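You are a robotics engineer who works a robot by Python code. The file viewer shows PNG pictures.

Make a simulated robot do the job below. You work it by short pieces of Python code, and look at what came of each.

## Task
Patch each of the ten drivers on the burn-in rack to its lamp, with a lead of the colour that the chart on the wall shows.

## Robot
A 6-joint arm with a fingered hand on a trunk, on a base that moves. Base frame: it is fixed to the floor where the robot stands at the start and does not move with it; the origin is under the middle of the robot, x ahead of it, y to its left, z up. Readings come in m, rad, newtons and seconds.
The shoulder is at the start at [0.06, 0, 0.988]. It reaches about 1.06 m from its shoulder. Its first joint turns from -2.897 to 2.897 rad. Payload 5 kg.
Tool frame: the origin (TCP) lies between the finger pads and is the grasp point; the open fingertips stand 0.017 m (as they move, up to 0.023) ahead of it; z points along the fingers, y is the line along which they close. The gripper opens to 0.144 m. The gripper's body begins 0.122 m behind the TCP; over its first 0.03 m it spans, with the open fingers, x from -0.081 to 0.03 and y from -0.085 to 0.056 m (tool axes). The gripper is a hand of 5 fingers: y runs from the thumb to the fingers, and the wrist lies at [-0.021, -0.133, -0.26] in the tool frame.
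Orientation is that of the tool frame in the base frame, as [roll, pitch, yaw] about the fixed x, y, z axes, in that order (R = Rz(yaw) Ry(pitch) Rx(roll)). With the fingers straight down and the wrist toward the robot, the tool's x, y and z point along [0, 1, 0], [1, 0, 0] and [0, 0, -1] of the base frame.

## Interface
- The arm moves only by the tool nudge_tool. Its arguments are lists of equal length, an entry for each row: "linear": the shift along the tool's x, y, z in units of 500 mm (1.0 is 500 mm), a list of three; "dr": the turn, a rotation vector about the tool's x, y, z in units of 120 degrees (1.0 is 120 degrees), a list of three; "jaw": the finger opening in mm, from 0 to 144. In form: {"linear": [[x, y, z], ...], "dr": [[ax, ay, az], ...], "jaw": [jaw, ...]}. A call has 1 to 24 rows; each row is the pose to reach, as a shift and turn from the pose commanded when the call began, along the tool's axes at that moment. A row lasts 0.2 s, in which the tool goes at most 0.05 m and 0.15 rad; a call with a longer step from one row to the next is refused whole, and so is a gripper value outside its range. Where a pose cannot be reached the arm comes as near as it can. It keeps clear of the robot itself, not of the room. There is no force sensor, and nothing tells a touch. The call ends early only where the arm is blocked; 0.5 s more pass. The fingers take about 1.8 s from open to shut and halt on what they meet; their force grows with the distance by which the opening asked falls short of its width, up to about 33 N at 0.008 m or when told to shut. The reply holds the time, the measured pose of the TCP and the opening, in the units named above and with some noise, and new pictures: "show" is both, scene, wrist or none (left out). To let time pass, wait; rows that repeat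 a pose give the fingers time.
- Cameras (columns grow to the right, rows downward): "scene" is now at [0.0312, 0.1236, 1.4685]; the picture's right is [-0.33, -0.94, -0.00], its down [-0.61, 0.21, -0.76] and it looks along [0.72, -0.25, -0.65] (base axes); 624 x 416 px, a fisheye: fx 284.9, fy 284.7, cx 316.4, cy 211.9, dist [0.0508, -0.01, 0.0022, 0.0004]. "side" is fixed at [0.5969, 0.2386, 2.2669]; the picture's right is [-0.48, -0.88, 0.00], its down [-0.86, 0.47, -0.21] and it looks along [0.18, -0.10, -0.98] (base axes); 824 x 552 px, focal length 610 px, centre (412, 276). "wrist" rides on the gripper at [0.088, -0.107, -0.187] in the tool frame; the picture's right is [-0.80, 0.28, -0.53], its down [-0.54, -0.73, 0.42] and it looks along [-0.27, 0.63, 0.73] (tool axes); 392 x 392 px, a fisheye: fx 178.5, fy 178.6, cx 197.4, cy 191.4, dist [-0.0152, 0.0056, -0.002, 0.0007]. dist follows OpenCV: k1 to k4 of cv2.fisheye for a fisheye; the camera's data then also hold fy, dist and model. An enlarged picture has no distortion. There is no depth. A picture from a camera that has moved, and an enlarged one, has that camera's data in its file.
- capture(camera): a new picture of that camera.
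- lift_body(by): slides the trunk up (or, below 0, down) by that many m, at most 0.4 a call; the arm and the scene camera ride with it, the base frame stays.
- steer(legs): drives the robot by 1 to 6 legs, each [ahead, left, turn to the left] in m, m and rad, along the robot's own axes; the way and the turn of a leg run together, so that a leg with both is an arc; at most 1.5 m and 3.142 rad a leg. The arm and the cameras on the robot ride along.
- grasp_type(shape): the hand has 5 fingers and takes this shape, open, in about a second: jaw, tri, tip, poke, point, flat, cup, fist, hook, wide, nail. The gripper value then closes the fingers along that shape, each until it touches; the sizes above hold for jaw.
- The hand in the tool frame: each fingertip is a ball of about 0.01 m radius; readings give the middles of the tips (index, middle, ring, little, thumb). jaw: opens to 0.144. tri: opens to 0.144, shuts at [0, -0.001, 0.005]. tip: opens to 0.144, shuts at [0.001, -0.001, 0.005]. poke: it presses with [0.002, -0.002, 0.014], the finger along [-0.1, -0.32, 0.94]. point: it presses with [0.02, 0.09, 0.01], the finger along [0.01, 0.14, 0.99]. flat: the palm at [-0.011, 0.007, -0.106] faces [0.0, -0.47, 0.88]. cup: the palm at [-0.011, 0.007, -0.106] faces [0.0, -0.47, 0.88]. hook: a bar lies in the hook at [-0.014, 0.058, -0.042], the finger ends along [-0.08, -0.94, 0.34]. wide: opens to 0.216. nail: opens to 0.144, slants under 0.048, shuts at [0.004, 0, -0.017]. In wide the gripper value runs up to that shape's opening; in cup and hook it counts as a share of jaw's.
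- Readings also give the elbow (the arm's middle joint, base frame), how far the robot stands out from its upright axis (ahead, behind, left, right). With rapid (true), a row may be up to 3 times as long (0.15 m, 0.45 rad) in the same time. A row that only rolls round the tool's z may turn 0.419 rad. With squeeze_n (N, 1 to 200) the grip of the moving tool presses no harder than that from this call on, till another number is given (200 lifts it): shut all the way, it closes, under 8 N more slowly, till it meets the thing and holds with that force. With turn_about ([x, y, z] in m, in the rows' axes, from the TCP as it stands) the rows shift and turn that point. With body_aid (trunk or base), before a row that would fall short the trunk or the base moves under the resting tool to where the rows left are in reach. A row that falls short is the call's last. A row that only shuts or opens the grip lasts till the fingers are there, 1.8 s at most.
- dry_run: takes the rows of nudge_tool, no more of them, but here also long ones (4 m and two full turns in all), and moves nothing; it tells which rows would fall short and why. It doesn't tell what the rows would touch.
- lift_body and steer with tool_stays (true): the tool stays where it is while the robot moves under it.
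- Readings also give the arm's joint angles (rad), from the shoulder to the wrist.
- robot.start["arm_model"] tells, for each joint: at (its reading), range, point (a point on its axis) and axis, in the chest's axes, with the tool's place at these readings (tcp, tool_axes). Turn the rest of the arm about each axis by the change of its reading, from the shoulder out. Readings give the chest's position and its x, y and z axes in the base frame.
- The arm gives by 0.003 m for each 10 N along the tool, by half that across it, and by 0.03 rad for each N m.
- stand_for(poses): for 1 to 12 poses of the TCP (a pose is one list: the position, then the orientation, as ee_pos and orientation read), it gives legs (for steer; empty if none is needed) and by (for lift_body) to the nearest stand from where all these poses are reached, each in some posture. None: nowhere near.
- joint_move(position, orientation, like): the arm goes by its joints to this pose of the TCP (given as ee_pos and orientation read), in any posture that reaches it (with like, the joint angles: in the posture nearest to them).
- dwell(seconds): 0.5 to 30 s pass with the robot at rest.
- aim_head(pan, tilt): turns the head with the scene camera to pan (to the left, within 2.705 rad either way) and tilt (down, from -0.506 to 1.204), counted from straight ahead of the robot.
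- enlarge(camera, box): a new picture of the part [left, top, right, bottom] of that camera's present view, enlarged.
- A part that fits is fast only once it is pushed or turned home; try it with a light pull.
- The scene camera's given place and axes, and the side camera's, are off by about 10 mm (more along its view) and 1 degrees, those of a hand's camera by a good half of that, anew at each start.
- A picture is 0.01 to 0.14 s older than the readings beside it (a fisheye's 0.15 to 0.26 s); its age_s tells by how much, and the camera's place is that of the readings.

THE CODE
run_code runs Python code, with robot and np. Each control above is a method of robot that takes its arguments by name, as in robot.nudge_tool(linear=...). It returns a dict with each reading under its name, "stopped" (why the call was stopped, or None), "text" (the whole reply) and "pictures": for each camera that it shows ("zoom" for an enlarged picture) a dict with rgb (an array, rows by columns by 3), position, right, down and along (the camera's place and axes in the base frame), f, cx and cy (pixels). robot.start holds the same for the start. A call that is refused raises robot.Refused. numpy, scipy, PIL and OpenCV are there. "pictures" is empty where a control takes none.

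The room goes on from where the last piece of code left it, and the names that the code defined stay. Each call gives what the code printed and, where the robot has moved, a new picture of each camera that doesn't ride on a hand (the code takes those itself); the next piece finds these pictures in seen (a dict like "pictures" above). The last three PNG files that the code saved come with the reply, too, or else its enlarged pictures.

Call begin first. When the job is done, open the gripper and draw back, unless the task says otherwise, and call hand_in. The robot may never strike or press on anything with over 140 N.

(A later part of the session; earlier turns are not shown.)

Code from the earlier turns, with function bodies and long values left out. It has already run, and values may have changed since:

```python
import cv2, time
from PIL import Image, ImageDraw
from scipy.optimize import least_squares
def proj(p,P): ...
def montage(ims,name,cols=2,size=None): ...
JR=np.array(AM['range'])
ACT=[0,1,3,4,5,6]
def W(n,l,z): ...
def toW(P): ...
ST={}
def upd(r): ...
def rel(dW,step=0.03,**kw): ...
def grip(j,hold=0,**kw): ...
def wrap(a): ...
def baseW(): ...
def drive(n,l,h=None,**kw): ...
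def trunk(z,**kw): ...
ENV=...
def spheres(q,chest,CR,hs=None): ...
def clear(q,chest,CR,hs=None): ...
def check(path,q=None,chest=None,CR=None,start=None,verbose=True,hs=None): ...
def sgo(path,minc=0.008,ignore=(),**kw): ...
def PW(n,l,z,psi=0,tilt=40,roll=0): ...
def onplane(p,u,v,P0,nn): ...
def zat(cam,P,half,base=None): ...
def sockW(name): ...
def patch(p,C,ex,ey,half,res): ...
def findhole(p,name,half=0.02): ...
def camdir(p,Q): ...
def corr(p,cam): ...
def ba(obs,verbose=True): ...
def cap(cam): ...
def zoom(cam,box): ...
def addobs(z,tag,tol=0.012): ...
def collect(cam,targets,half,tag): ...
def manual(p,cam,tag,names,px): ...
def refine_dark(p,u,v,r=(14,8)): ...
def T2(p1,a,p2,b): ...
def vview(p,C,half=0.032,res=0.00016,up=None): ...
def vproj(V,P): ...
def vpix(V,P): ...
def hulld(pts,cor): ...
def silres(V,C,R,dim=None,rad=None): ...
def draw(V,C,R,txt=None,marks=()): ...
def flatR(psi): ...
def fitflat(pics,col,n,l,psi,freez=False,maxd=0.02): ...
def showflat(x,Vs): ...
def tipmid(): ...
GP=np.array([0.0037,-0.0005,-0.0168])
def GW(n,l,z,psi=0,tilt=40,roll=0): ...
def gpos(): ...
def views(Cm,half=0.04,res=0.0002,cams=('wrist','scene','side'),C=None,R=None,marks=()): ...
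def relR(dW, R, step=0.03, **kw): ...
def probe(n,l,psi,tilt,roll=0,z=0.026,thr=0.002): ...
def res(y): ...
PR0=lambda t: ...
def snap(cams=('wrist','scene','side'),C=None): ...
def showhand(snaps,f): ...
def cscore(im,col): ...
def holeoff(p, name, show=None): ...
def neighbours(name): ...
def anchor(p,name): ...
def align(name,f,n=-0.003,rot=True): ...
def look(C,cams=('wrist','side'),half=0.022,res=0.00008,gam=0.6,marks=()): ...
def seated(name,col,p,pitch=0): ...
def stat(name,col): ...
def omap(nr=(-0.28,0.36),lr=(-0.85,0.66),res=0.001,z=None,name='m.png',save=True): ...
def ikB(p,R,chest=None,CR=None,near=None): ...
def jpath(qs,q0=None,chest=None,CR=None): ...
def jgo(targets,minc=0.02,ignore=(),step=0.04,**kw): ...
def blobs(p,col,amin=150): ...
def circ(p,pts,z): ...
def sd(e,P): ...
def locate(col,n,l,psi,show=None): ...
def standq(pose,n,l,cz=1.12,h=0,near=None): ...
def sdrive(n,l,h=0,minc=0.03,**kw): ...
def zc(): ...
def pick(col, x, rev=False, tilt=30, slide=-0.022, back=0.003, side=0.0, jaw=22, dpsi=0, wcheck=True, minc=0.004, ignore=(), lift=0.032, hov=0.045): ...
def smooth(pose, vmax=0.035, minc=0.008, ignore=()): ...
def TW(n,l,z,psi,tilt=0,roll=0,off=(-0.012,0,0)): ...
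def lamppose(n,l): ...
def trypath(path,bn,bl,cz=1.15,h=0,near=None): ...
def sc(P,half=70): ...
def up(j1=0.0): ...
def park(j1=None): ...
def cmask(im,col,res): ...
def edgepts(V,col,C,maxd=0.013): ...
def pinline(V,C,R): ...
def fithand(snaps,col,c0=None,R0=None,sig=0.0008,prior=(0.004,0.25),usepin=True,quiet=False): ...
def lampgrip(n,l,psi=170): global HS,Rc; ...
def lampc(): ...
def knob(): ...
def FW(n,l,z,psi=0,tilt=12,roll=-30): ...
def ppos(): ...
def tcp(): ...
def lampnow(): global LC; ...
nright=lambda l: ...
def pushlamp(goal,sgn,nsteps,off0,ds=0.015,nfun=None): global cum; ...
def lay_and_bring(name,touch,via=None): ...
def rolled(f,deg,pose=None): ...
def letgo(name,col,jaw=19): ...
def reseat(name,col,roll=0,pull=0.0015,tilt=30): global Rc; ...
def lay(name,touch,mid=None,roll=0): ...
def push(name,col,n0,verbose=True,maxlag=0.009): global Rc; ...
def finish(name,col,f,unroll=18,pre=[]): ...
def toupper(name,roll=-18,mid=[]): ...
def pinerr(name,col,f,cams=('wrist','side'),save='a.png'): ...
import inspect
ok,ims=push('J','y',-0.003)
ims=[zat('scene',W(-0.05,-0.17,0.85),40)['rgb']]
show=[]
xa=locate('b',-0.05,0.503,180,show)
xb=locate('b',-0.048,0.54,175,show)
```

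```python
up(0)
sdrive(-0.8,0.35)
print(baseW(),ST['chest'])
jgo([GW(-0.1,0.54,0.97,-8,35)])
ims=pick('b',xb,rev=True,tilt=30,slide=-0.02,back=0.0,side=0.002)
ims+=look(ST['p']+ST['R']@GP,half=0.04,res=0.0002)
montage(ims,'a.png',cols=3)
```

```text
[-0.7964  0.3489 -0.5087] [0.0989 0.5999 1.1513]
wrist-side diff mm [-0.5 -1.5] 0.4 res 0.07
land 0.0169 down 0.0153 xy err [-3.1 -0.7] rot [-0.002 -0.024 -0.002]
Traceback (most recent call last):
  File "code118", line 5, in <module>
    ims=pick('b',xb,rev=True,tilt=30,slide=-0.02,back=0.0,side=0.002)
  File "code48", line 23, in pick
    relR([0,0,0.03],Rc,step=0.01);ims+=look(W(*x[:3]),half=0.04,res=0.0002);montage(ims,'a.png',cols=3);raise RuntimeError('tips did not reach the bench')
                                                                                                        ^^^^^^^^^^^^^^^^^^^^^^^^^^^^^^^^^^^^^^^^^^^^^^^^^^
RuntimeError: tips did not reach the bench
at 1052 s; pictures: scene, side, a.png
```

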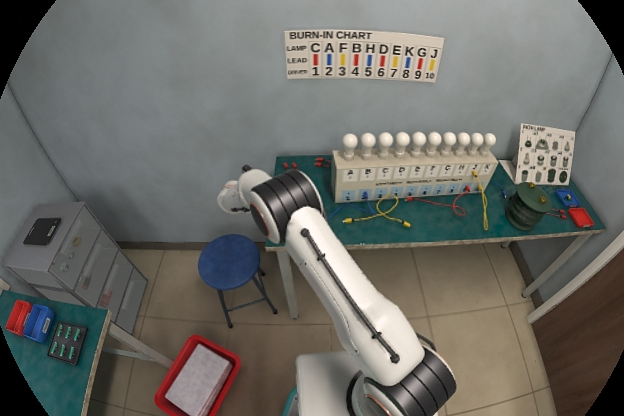

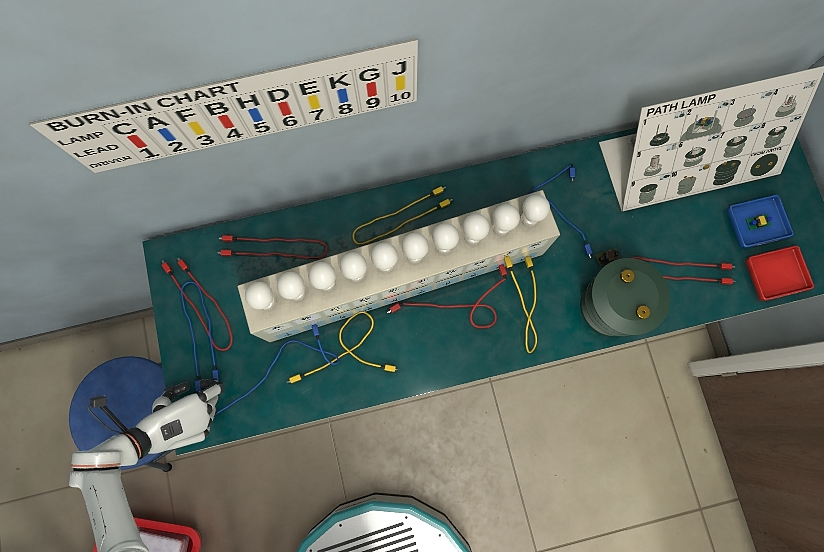

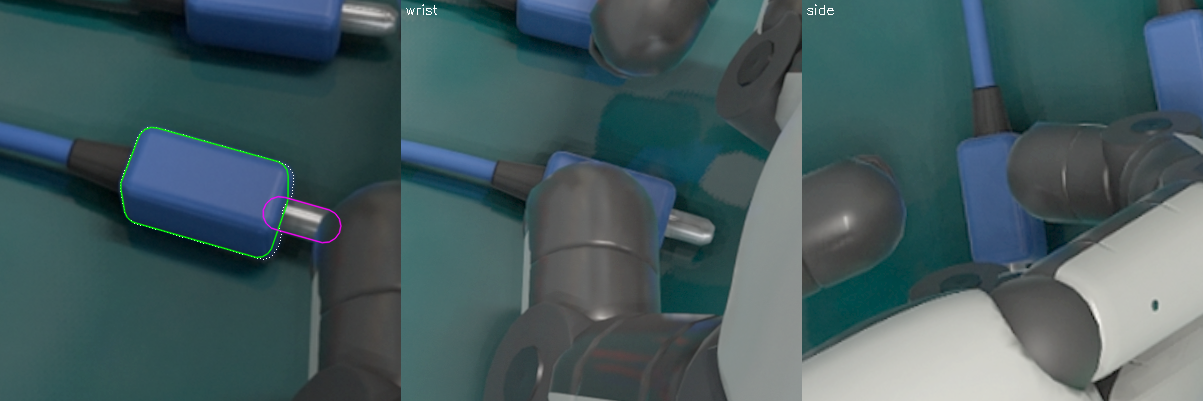

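```python
print(gpos());print(np.array([toW(t) for t in ST['tips']]).round(4) if np.abs(ST['tips']).max()>0.3 else np.array([toW(ST['p']+ST['R']@t) for t in ST['tips']]).round(4))
print(ST['r']['text'][:900])
p=cap('wrist');Image.fromarray(p['rgb']).resize((900,900)).save('a.png')
sgo([GW(-0.05,0.54,1.0,-8,35)]);sgo([GW(-0.15,0.3,1.05,0,35)])
o=omap((-0.22,0.3),(0.3,0.66),0.0006)
```

```text
[-0.0473  0.5358  0.8382]
[[-0.0493  0.515   0.8379]
 [-0.0847  0.5465  0.8732]
 [-0.1095  0.5544  0.8731]
 [-0.1272  0.5591  0.871 ]
 [-0.0451  0.5575  0.838 ]]
t: 1051.8
ee_pos: [0.8746, 0.6494, 0.8218]
orientation: [-3.137, -0.525, -0.329]
finger_gap: 0.0216
shape: nail
fingertips: [[0.0045, 0.0203, -0.0161], [-0.0122, -0.0057, -0.0664], [-0.0345, -0.0098, -0.0792], [-0.0513, -0.0118, -0.0865], [0.0026, -0.0223, -0.0171]]
joint angles: [-0.546, 1.079, 0.0, 1.223, 2.618, -1.354, 0.204]
elbow: [0.4647, 0.7032, 1.2814]
joints allow a turn about the tool's z of: [0.175, -5.061]
trunk travel left (down, up): [-0.56, 0.03]
robot x, y, heading: [0.0994, 0.5994, -0.186]
stands out: [0.769, 0.319, 0.413, 0.319]
chest position: [0.0991, 0.6015, 1.1503]
chest axes: [[0.9828, -0.1845, -0.0015], [0.1845, 0.9828, -0.0014], [0.0017, 0.0011, 1.0]]
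head pan, tilt: [-0.098, 0.852]
at 1056 s; pictures: scene, side, a.png, m.png
```

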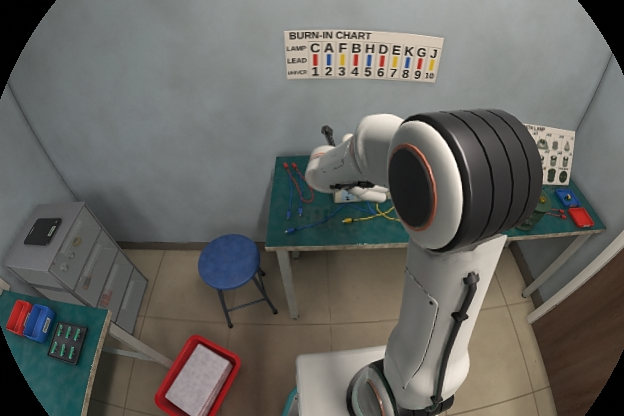

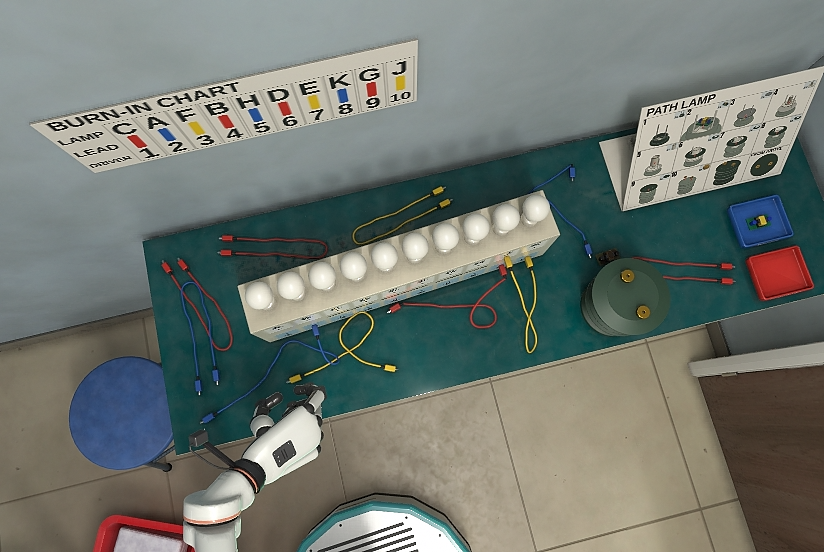

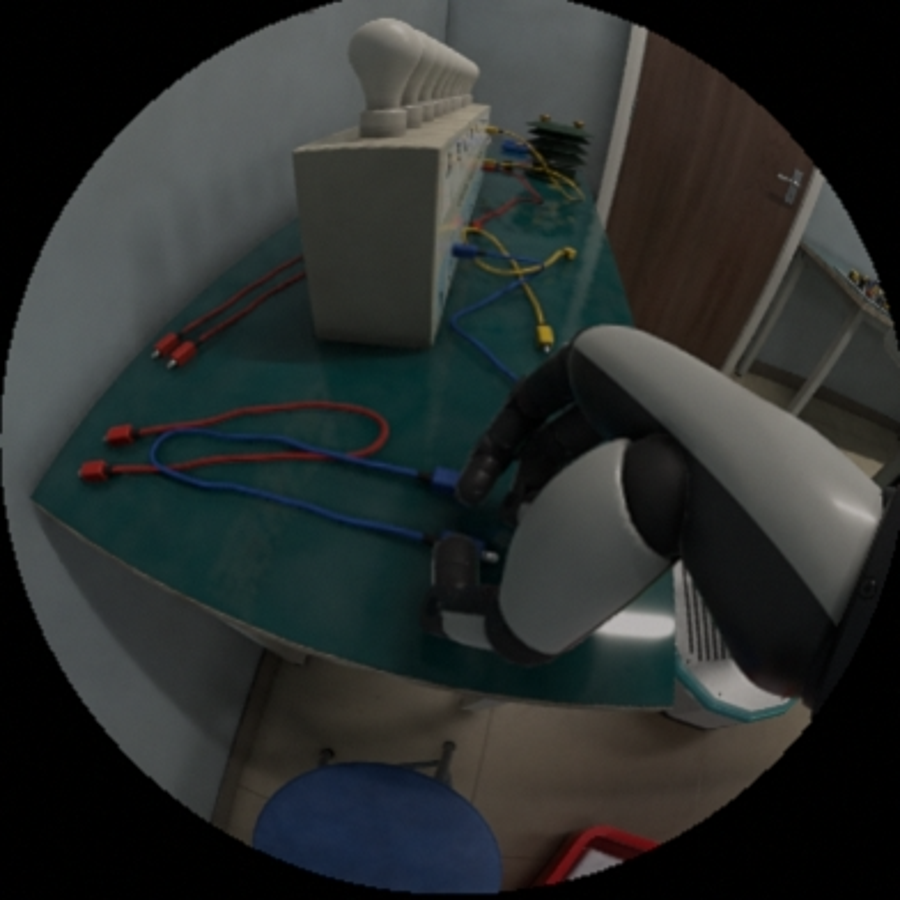

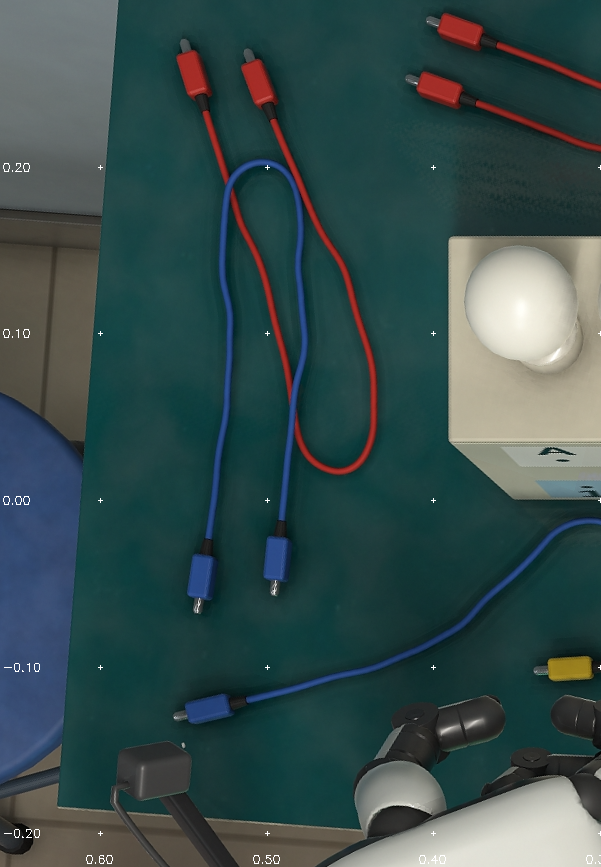

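```python
xb=locate('b',-0.046,0.539,172);print(xb)
sgo([GW(-0.1,0.54,0.97,-8,30)])
ims=pick('b',xb,rev=True,tilt=28,slide=0,back=-0.002,side=0.002,jaw=21)
ims+=look(ST['p']+ST['R']@GP,half=0.04,res=0.0002)
montage(ims,'a.png',cols=3)
```

```text
[ -0.0462   0.5378   0.806  171.5143   0.1218]
wrist-side diff mm [-0.1 -1.4] -0.1 res 0.06
land 0.0149 down 0.0138 xy err [-0.2  1.2] rot [-0.007 -0.002 -0.   ]
gap 0.01 0.008
at 1066 s; pictures: scene, side, a.png
```

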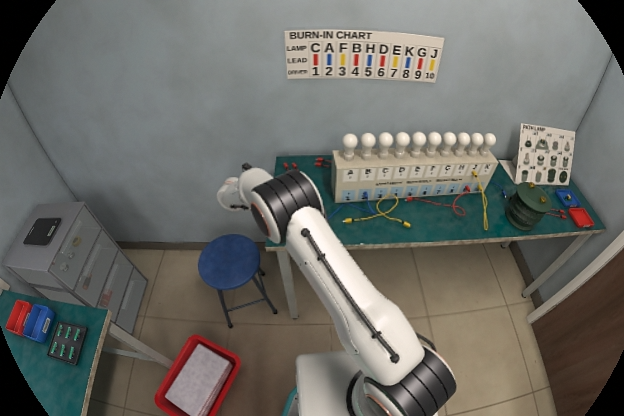

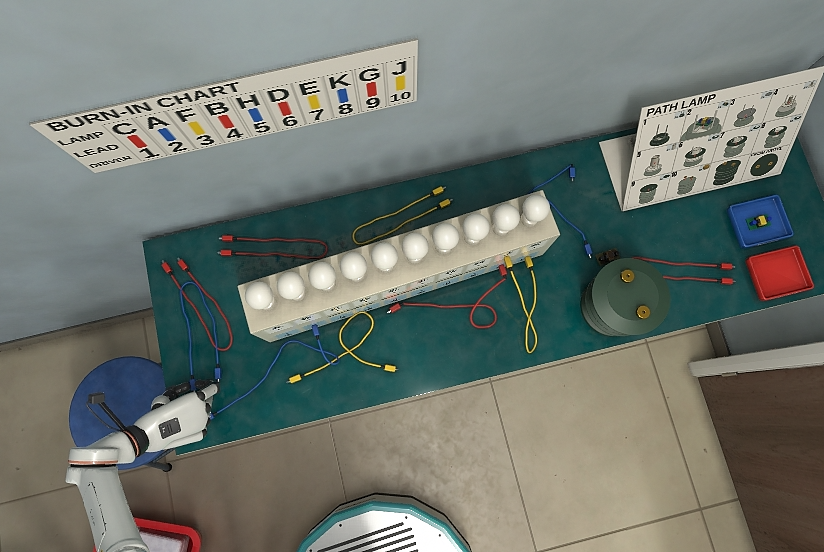

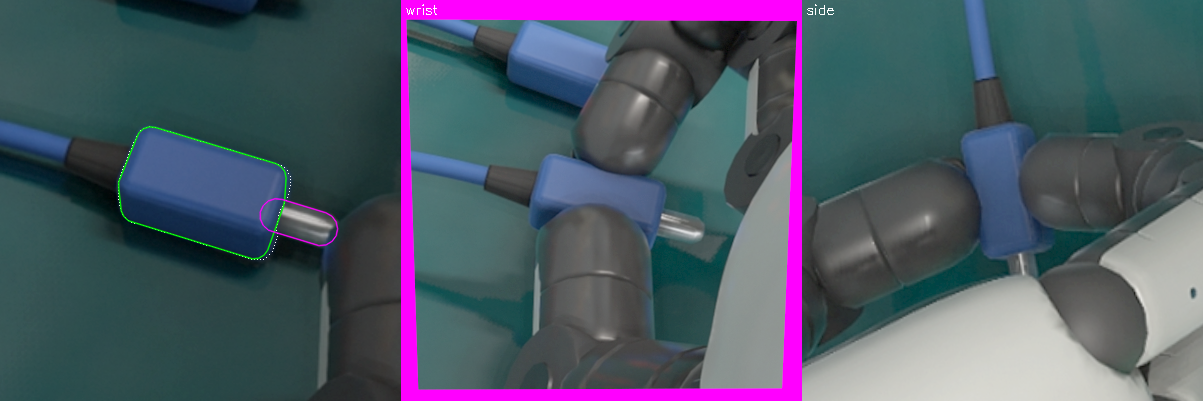

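```python
sgo([GW(-0.05,0.53,0.95,-5,35),GW(-0.08,0.51,1.12,0,48),GW(-0.10,0.50,1.22,0,55)],step=0.02)
smooth(GW(-0.10,0.50,1.32,0,58))
upd(robot.dwell(seconds=1))
p=cap('wrist');montage([cv2.resize(p['rgb'],(600,600)),cv2.resize(sc((-0.05,0.5,0.95),90),(600,600))],'a.png',cols=2,size=600)
print(ST['gap'])
```

```text
0.0072
at 1076 s; pictures: scene, side, a.png
```

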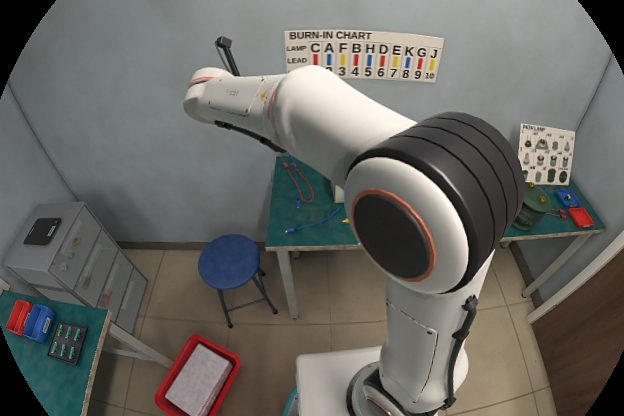

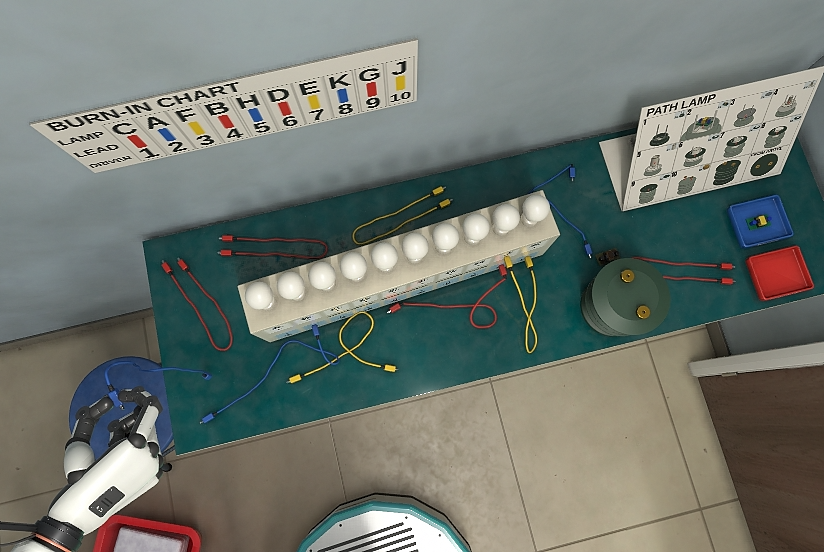

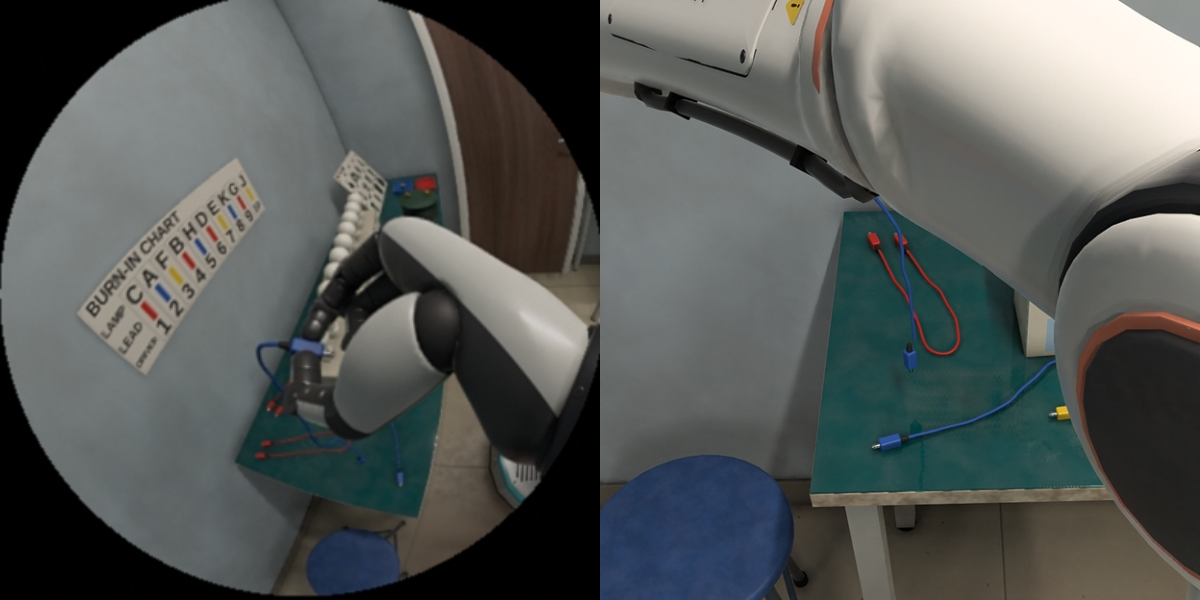

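```python
def pixray(p,uv):
    # numeric inverse of proj
    c=np.array(p['position']);R=np.stack([p['right'],p['down'],p['along']],1)
    x0=np.array([(uv[0]-p['cx'])/p['f'],(uv[1]-p['cy'])/p['f']])
    x=least_squares(lambda x:proj(p,(c+R@np.r_[x,1])[None])[0]-np.array(uv,float),x0).x
    v=R@np.r_[x,1];return c,v/np.linalg.norm(v)
def tri2(*obs):
    A=np.zeros((3,3));b=np.zeros(3)
    for p,uv in obs:
        c,v=pixray(p,uv);M=np.eye(3)-np.outer(v,v);A+=M;b+=M@c
    return toW(np.linalg.solve(A,b))
def atz(p,uv,z):
    c,v=pixray(p,uv);return toW(c+v*(z-c[2])/v[2])
ps,pc=cap('side'),cap('scene')
print(tri2((ps,(207,376)),(pc,(301,209))),gpos())
```

```text
[-0.0373  0.4979  0.8311] [-0.0979  0.5003  1.3194]
at 1080 s; pictures: none, as the robot has not moved
```

```python
pth=[GW(-0.215,0.37,1.37,0,58),GW(-0.215,0.37,1.305,0,58),GW(-0.215,0.28,1.26,0,56),GW(-0.215,0.14,1.13,0,50),GW(-0.21,0.02,0.97,0,38),GW(-0.185,-0.03,0.87,0,30)]
check([GW(-0.10,0.50,1.37,0,58)]+pth)
smooth(GW(-0.10,0.50,1.37,0,58));smooth(pth[0]);upd(robot.dwell(seconds=1))
sgo([pth[1]],step=0.01);upd(robot.dwell(seconds=1))
sgo(pth[2:5],step=0.015)
```

```text
ik True jump 0.13 lim [2.26 1.12 0.15 0.42 1.33 2.5 ] j6 -0.46 {}
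at 1101 s; pictures: scene, side
```

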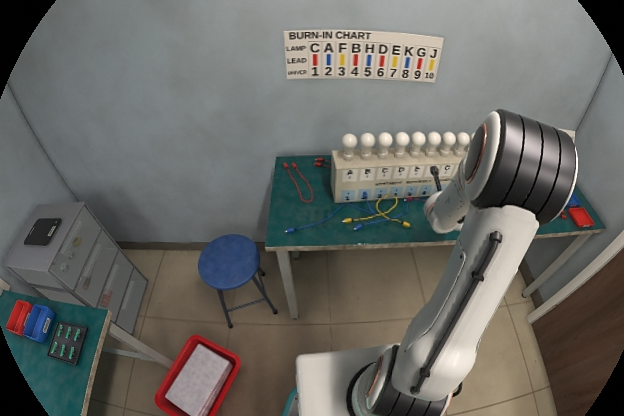

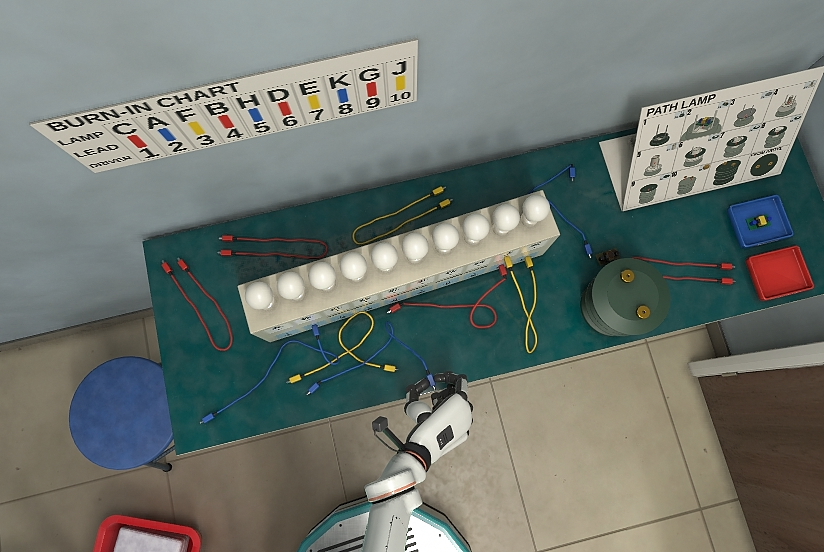

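```python
sgo([GW(-0.19,-0.05,0.88,10,32),GW(-0.18,-0.08,0.83,20,28),GW(-0.18,-0.08,0.8145,20,28)],step=0.012,ignore=('table',))
grip(24,squeeze_n=8,hold=1)
sgo([GW(-0.18,-0.08,0.86,20,28),GW(-0.2,-0.08,1.0,10,35)],step=0.02,ignore=('table',))
park(-0.85)
o=omap((-0.26,0.12),(-0.36,0.62),0.0007)
```

```text
at 1118 s; pictures: scene, side, m.png
```

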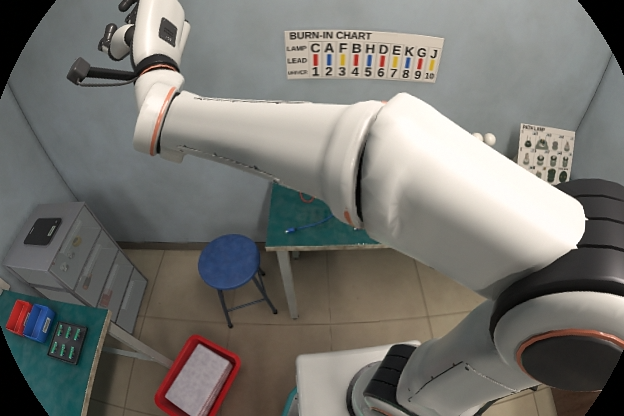

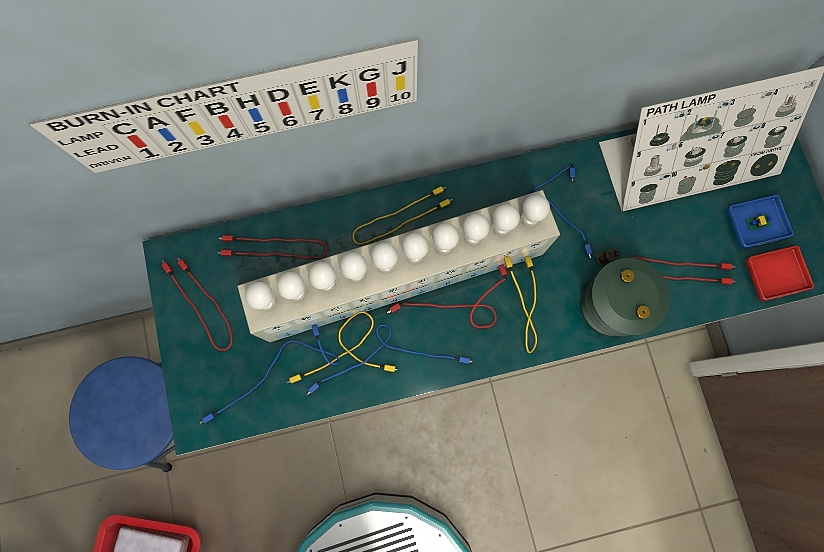

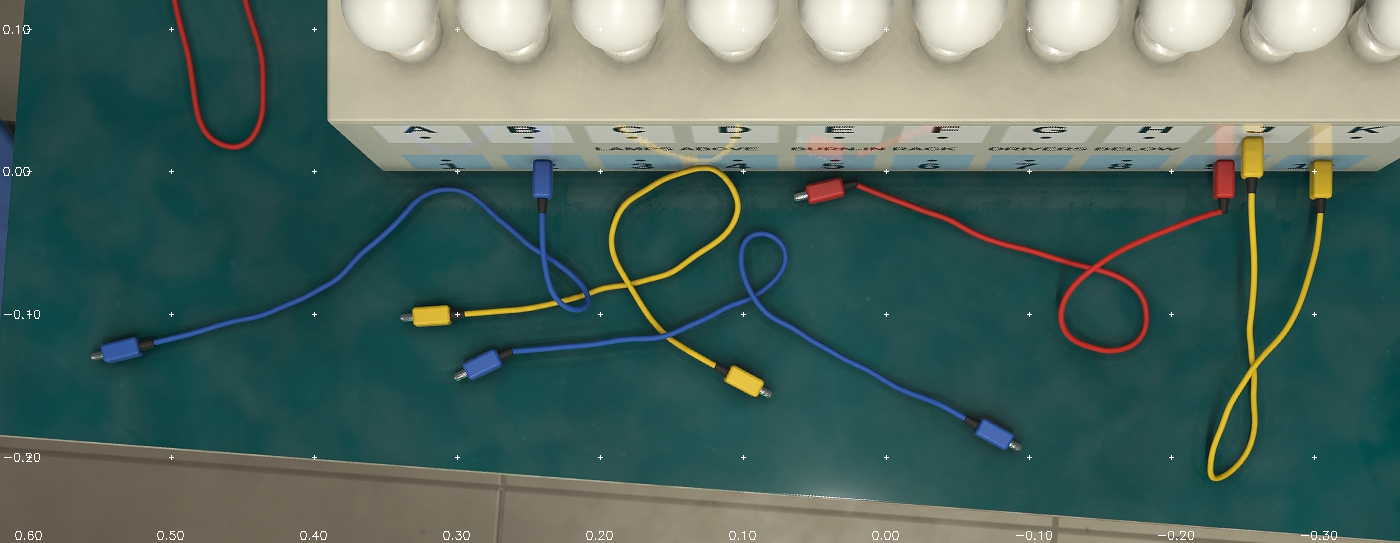

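```python
x=locate('b',-0.135,0.283,116);print(x)
def stands(poses,ns=(-0.7,-0.76,-0.82,-0.88),ls=(-0.3,-0.2,-0.1,0,0.1,0.2,0.3),cz=1.15,h=0):
    for bn in ns:
        row=[]
        for bl in ls:
            m=9;txt=''
            for P in poses:
                r=standq(P,bn,bl,cz,h)
                if r is None: m=-1;break
                q=r[0];m=min(m,np.minimum(q-JR[:,0],JR[:,1]-q)[ACT].min(),-q[5])
                if any(v[0]<0.01 for v in r[1].values()): txt='!'
            row.append('%5.2f%s'%(m,txt or ' '))
        print(bn,' '.join(row))
    print('     ',' '.join('%5.2f '%l for l in ls))
stands([GW(x[0],x[1],0.81,110,30),GW(x[0],x[1],0.97,110,35)])
stands([GW(-0.02,-0.161,0.85,0,30,-18),GW(-0.17,0.1,1.37,0,60)])
```

```text
[ -0.1352   0.2821   0.806  115.7531   0.1806]
-0.7  0.24   0.37   0.52   0.44   0.42   0.46   0.58 
-0.76  0.22   0.37   0.51   0.63   0.61   0.66   0.77 
-0.82  0.10   0.36   0.49   0.61   0.72   0.78   0.74 
-0.88 -1.00   0.24   0.47   0.59   0.64   0.64   0.60 
      -0.30  -0.20  -0.10   0.00   0.10   0.20   0.30 
-0.7  0.04!  0.15!  0.26!  0.38!  0.38!  0.32!  0.34!
-0.76  0.12!  0.23!  0.34!  0.45!  0.50!  0.45!  0.46!
-0.82  0.17!  0.28!  0.39!  0.49!  0.58!  0.59!  0.60!
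-0.88  0.20!  0.32!  0.42!  0.52!  0.60!  0.65!  0.64!
      -0.30  -0.20  -0.10   0.00   0.10   0.20   0.30
at 1118 s; pictures: 1494_zoom.png
```

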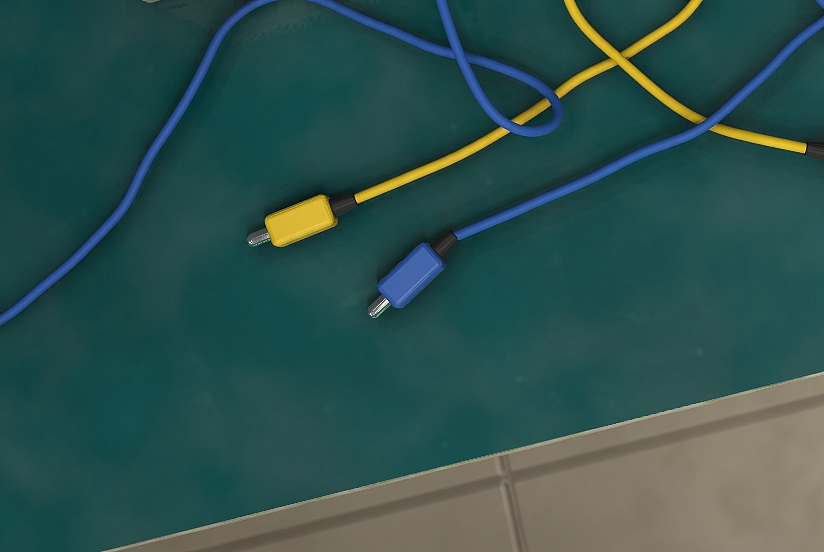

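```python
up(0);sdrive(-0.81,0.04);print(baseW())
jgo([GW(-0.17,0.27,1.08,50,50),GW(-0.13,0.25,0.97,110,35)])
ims=pick('b',x,tilt=30,slide=0,back=0.004,side=0.001,dpsi=-5)
sn=snap(('wrist','side'));f=fithand(sn,'b');HSN=list(sn)
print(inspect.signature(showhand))
try: ims+=showhand(sn,f)
except Exception as e: print(e)
montage(ims,'a.png',cols=3)
```

```text
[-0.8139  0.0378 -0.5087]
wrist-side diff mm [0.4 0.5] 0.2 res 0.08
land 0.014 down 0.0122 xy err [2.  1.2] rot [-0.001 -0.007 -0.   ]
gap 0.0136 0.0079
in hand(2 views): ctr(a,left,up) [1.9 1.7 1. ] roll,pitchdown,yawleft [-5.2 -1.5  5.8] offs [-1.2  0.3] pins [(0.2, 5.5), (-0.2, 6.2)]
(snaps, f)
at 1145 s; pictures: scene, side, a.png
```

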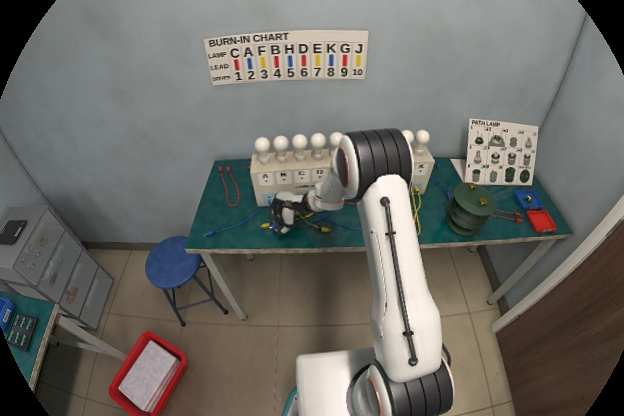

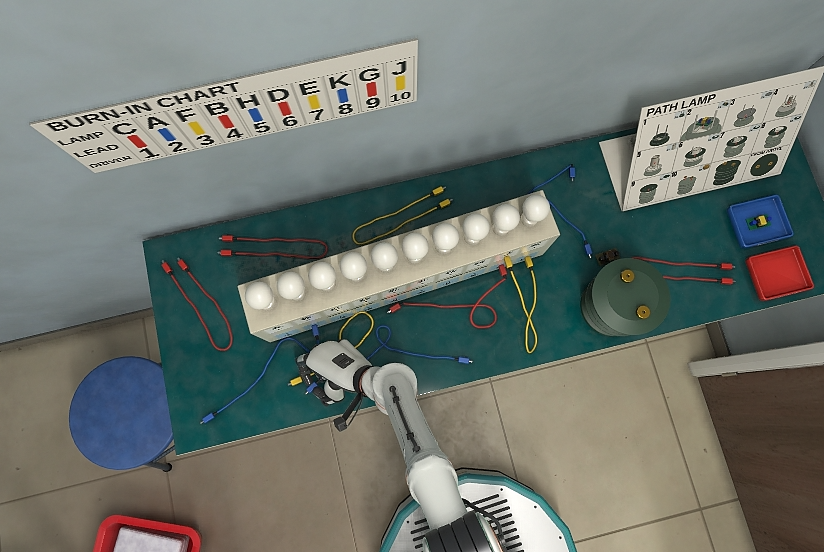

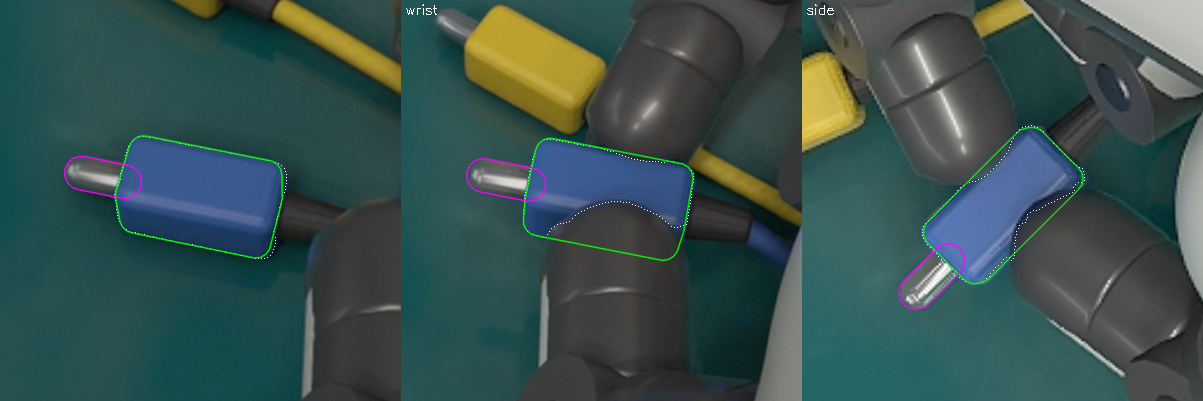

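```python
sgo([GW(-0.14,0.26,0.93,110,35)],step=0.02)
jgo([GW(-0.16,0.18,1.06,55,50),GW(-0.15,0.06,1.2,0,55)],step=0.025)
sgo([GW(-0.135,0.0,1.3,0,58)],step=0.015);smooth(GW(-0.135,0.0,1.39,0,60));upd(robot.dwell(seconds=1))
print(ST['gap'])
```

```text
0.0066
at 1164 s; pictures: scene, side
```

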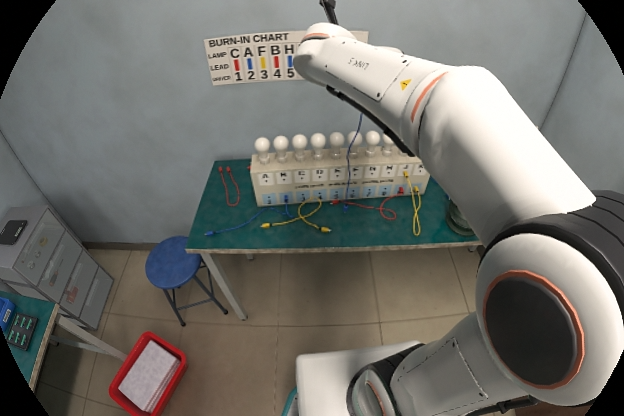

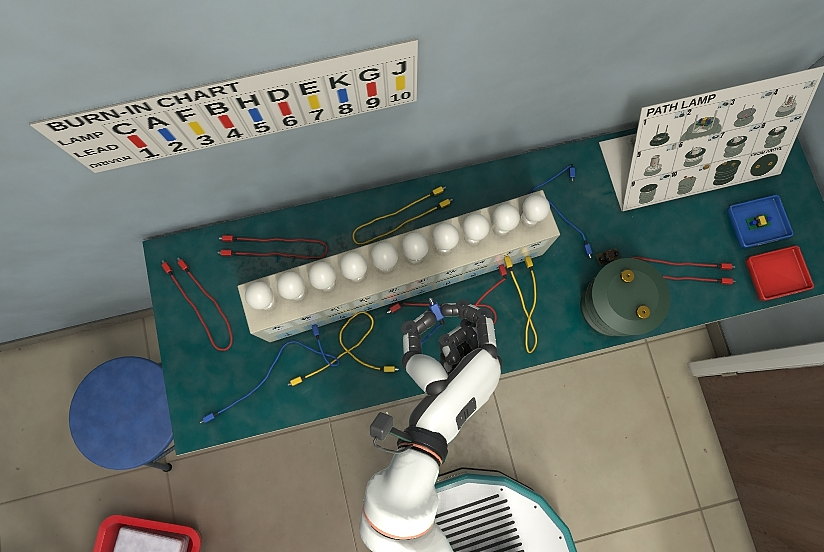

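```python
lay(8,(-0.165,0.30),roll=-18)
grip(0,hold=1,squeeze_n=33)
f,tip,_=pinerr(8,'b',f)
```

```text
in hand(2 views): ctr(a,left,up) [ 4.3  0.3 -4.1] roll,pitchdown,yawleft [-2.5 -0.5  5.9] offs [ 0.1 -0.2] pins [(-0.3, 7.1), (-0.4, 7.4)]
anchored tip rel. hole (n,l,z) mm [-10.3   1.1  -0.3] axis yaw/pitch-up deg [ 5.9 -1.5]
at 1188 s; pictures: scene, side, a.png
```

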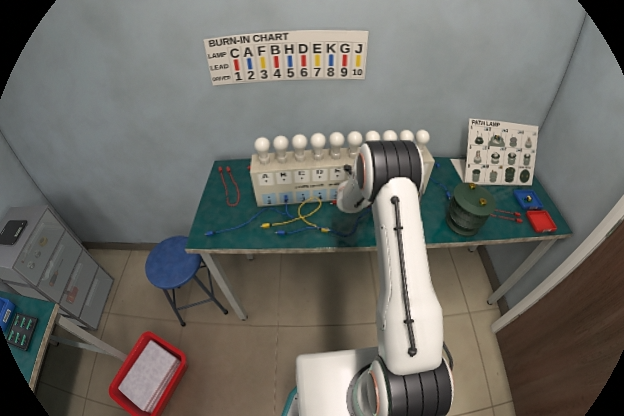

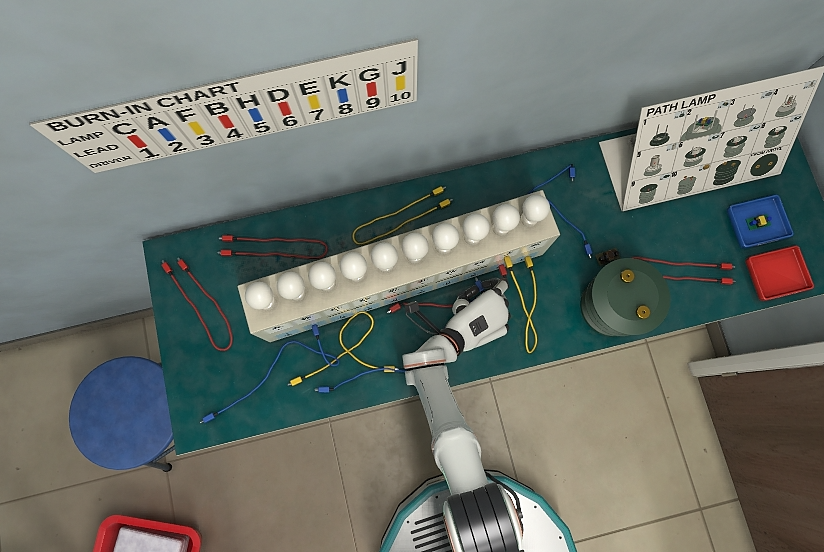

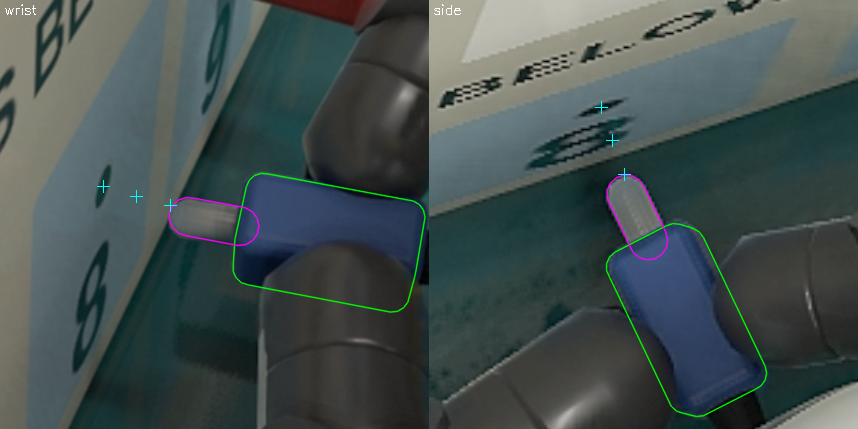

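```python
def addplug(name):
    s=sockW(name);ENV['p%s'%name]=('box',[-0.034,s[1]-0.0065,s[2]-0.0065],[0,s[1]+0.0065,s[2]+0.0065])
for nm in (2,9,10,'J'): addplug(nm)
def rollscan(name,f,us=(0,6,12,18,24)):
    for u in us:
        P=rolled(f,u,align(name,f,n=0.010));q=ikB(*P,near=ST['q'])
        print(u,{k:v for k,v in clear(q,ST['chest'],ST['CR']).items() if v[0]<0.02})
rollscan(8,f,(-6,0,6,12,18))
```

```text
-6 {'rack': (-0.008, 'h25'), 'bulbs': (0.016, 'h25')}
0 {'rack': (0.004, 'h5'), 'bulbs': (0.016, 'h25'), 'pJ': (0.016, 'h2')}
6 {'rack': (0.004, 'h5'), 'bulbs': (0.016, 'h25'), 'pJ': (0.013, 'h2')}
12 {'rack': (0.004, 'h5'), 'bulbs': (0.016, 'h25'), 'p9': (0.016, 'h1'), 'pJ': (0.014, 'h2')}
18 {'rack': (0.004, 'h5'), 'bulbs': (0.016, 'h25'), 'p9': (0.011, 'h1'), 'pJ': (0.009, 'h3')}
at 1188 s; pictures: none, as the robot has not moved
```

```python
ok=finish(8,'b',f,unroll=9);print(ok)
```

```text
8 cmd/lag/depth/yaw: 4.0/1.3/2.8/-1 6.5/3.2/3.6/1 9.0/2.7/5.3/1 11.5/4.5/6.0/1 14.0/3.7/8.9/1 16.5/5.4/9.9/2 18.3/7.3/10.1/2 10.0/-0.5/10.1/1 
8 after release [ 9.9 -1.  -9.3  0.2]
True
at 1200 s; pictures: scene, side, b.png
```

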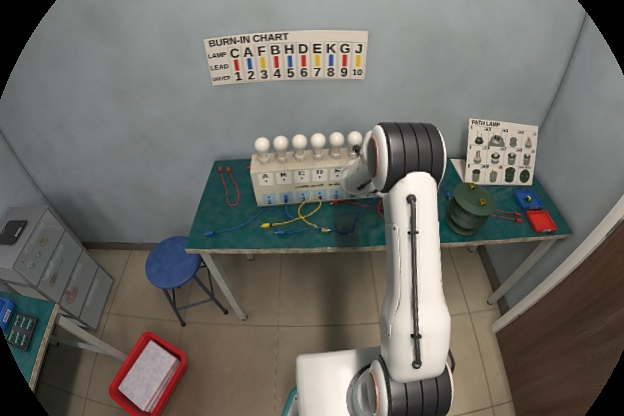

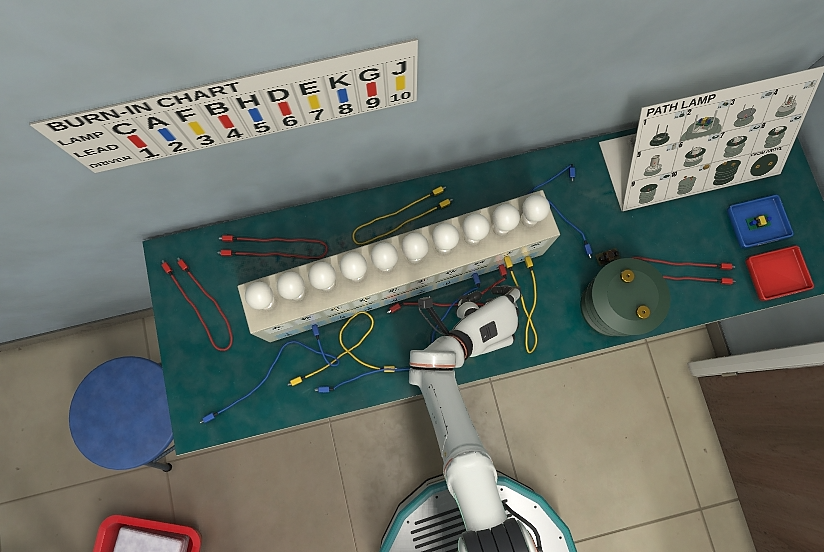

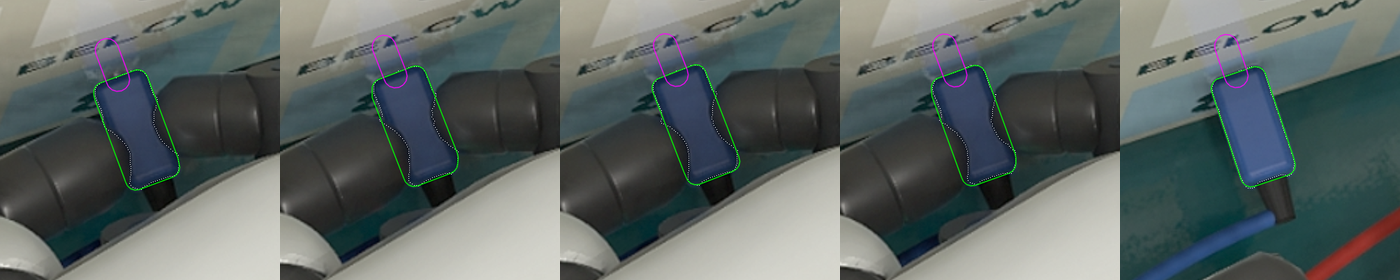

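```python
addplug(8)
sgo([GW(-0.11,-0.12,1.0,0,35)],step=0.03)
show=[];x=locate('b',-0.148,0.258,100,show);print(x)
jgo([GW(-0.17,0.15,1.08,50,50),GW(x[0],x[1]-0.03,0.97,x[3],35)])
ims=show+pick('b',x,tilt=30,slide=0,back=0.004)
sn=snap(('wrist','side'));f=fithand(sn,'b');HSN=list(sn);ims+=showhand(sn,f)
montage(ims,'a.png',cols=4)
```

```text
[-0.146   0.2607  0.806  74.2924  0.1302]
wrist-side diff mm [ 1.  -0.5] 1.3 res 0.07
land 0.0126 down 0.0116 xy err [0.9 2.3] rot [-0.007 -0.003 -0.002]
gap 0.013 0.0072
in hand(2 views): ctr(a,left,up) [ 1.7  1.2 -0.4] roll,pitchdown,yawleft [-1.2  9.8  6.7] offs [-0.4 -0.2] pins [(0.0, 5.0), (0.0, 7.0)]
at 1216 s; pictures: scene, side, a.png
```

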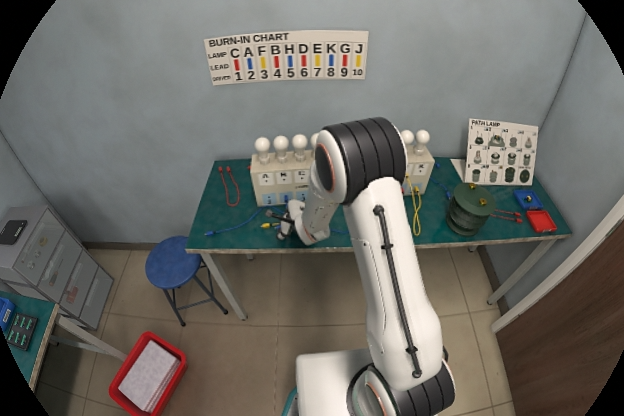

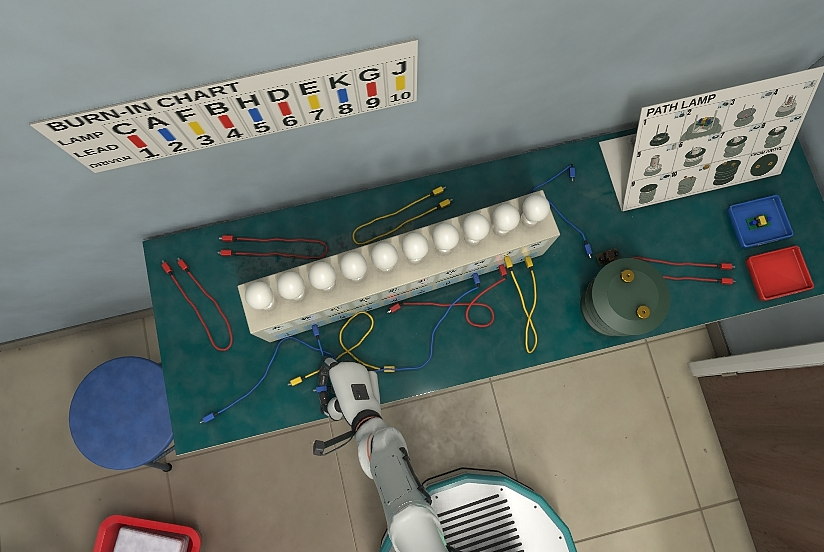

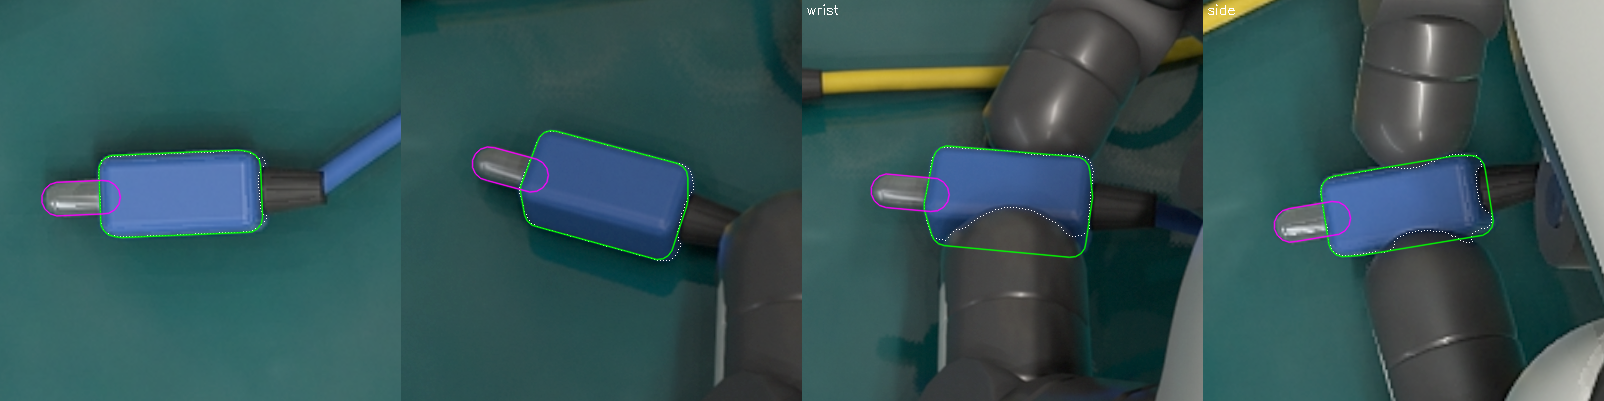

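```python
s=sockW('K')
sgo([GW(-0.15,0.23,0.9,75,33)],step=0.02)
jgo([GW(-0.18,0.08,1.03,35,45),GW(-0.17,-0.12,1.06,5,42)],step=0.025)
sgo([GW(-0.12,s[1]-0.02,1.02,0,38),GW(-0.07,s[1]-0.022,s[2]+0.025,0,38,-8),GW(-0.04,s[1]-0.02,s[2]+0.005,0,38,-14)],step=0.015,minc=0.004)
grip(0,hold=1,squeeze_n=33)
f,tip,_=pinerr('K','b',f)
rollscan('K',f,(6,12,18,24,30))
```

```text
in hand(2 views): ctr(a,left,up) [ 3.8  0.1 -1. ] roll,pitchdown,yawleft [-1.9  8.4  6.8] offs [ 0.1 -0.5] pins [(-2.5, 10.3), (0.2, 9.3)]
anchored tip rel. hole (n,l,z) mm [-15.1 -18.4   3.9] axis yaw/pitch-up deg [ 6.1 -2.3]
6 {'rack': (0.006, 'h4'), 'pJ': (-0.0, 'h5')}
12 {'rack': (0.006, 'h4'), 'pJ': (0.003, 'h5')}
18 {'rack': (0.006, 'h4'), 'pJ': (0.008, 'h5')}
24 {'rack': (0.006, 'h4'), 'pJ': (0.013, 'h5')}
30 {'rack': (0.006, 'h4'), 'pJ': (0.017, 'h5')}
at 1230 s; pictures: scene, side, a.png
```

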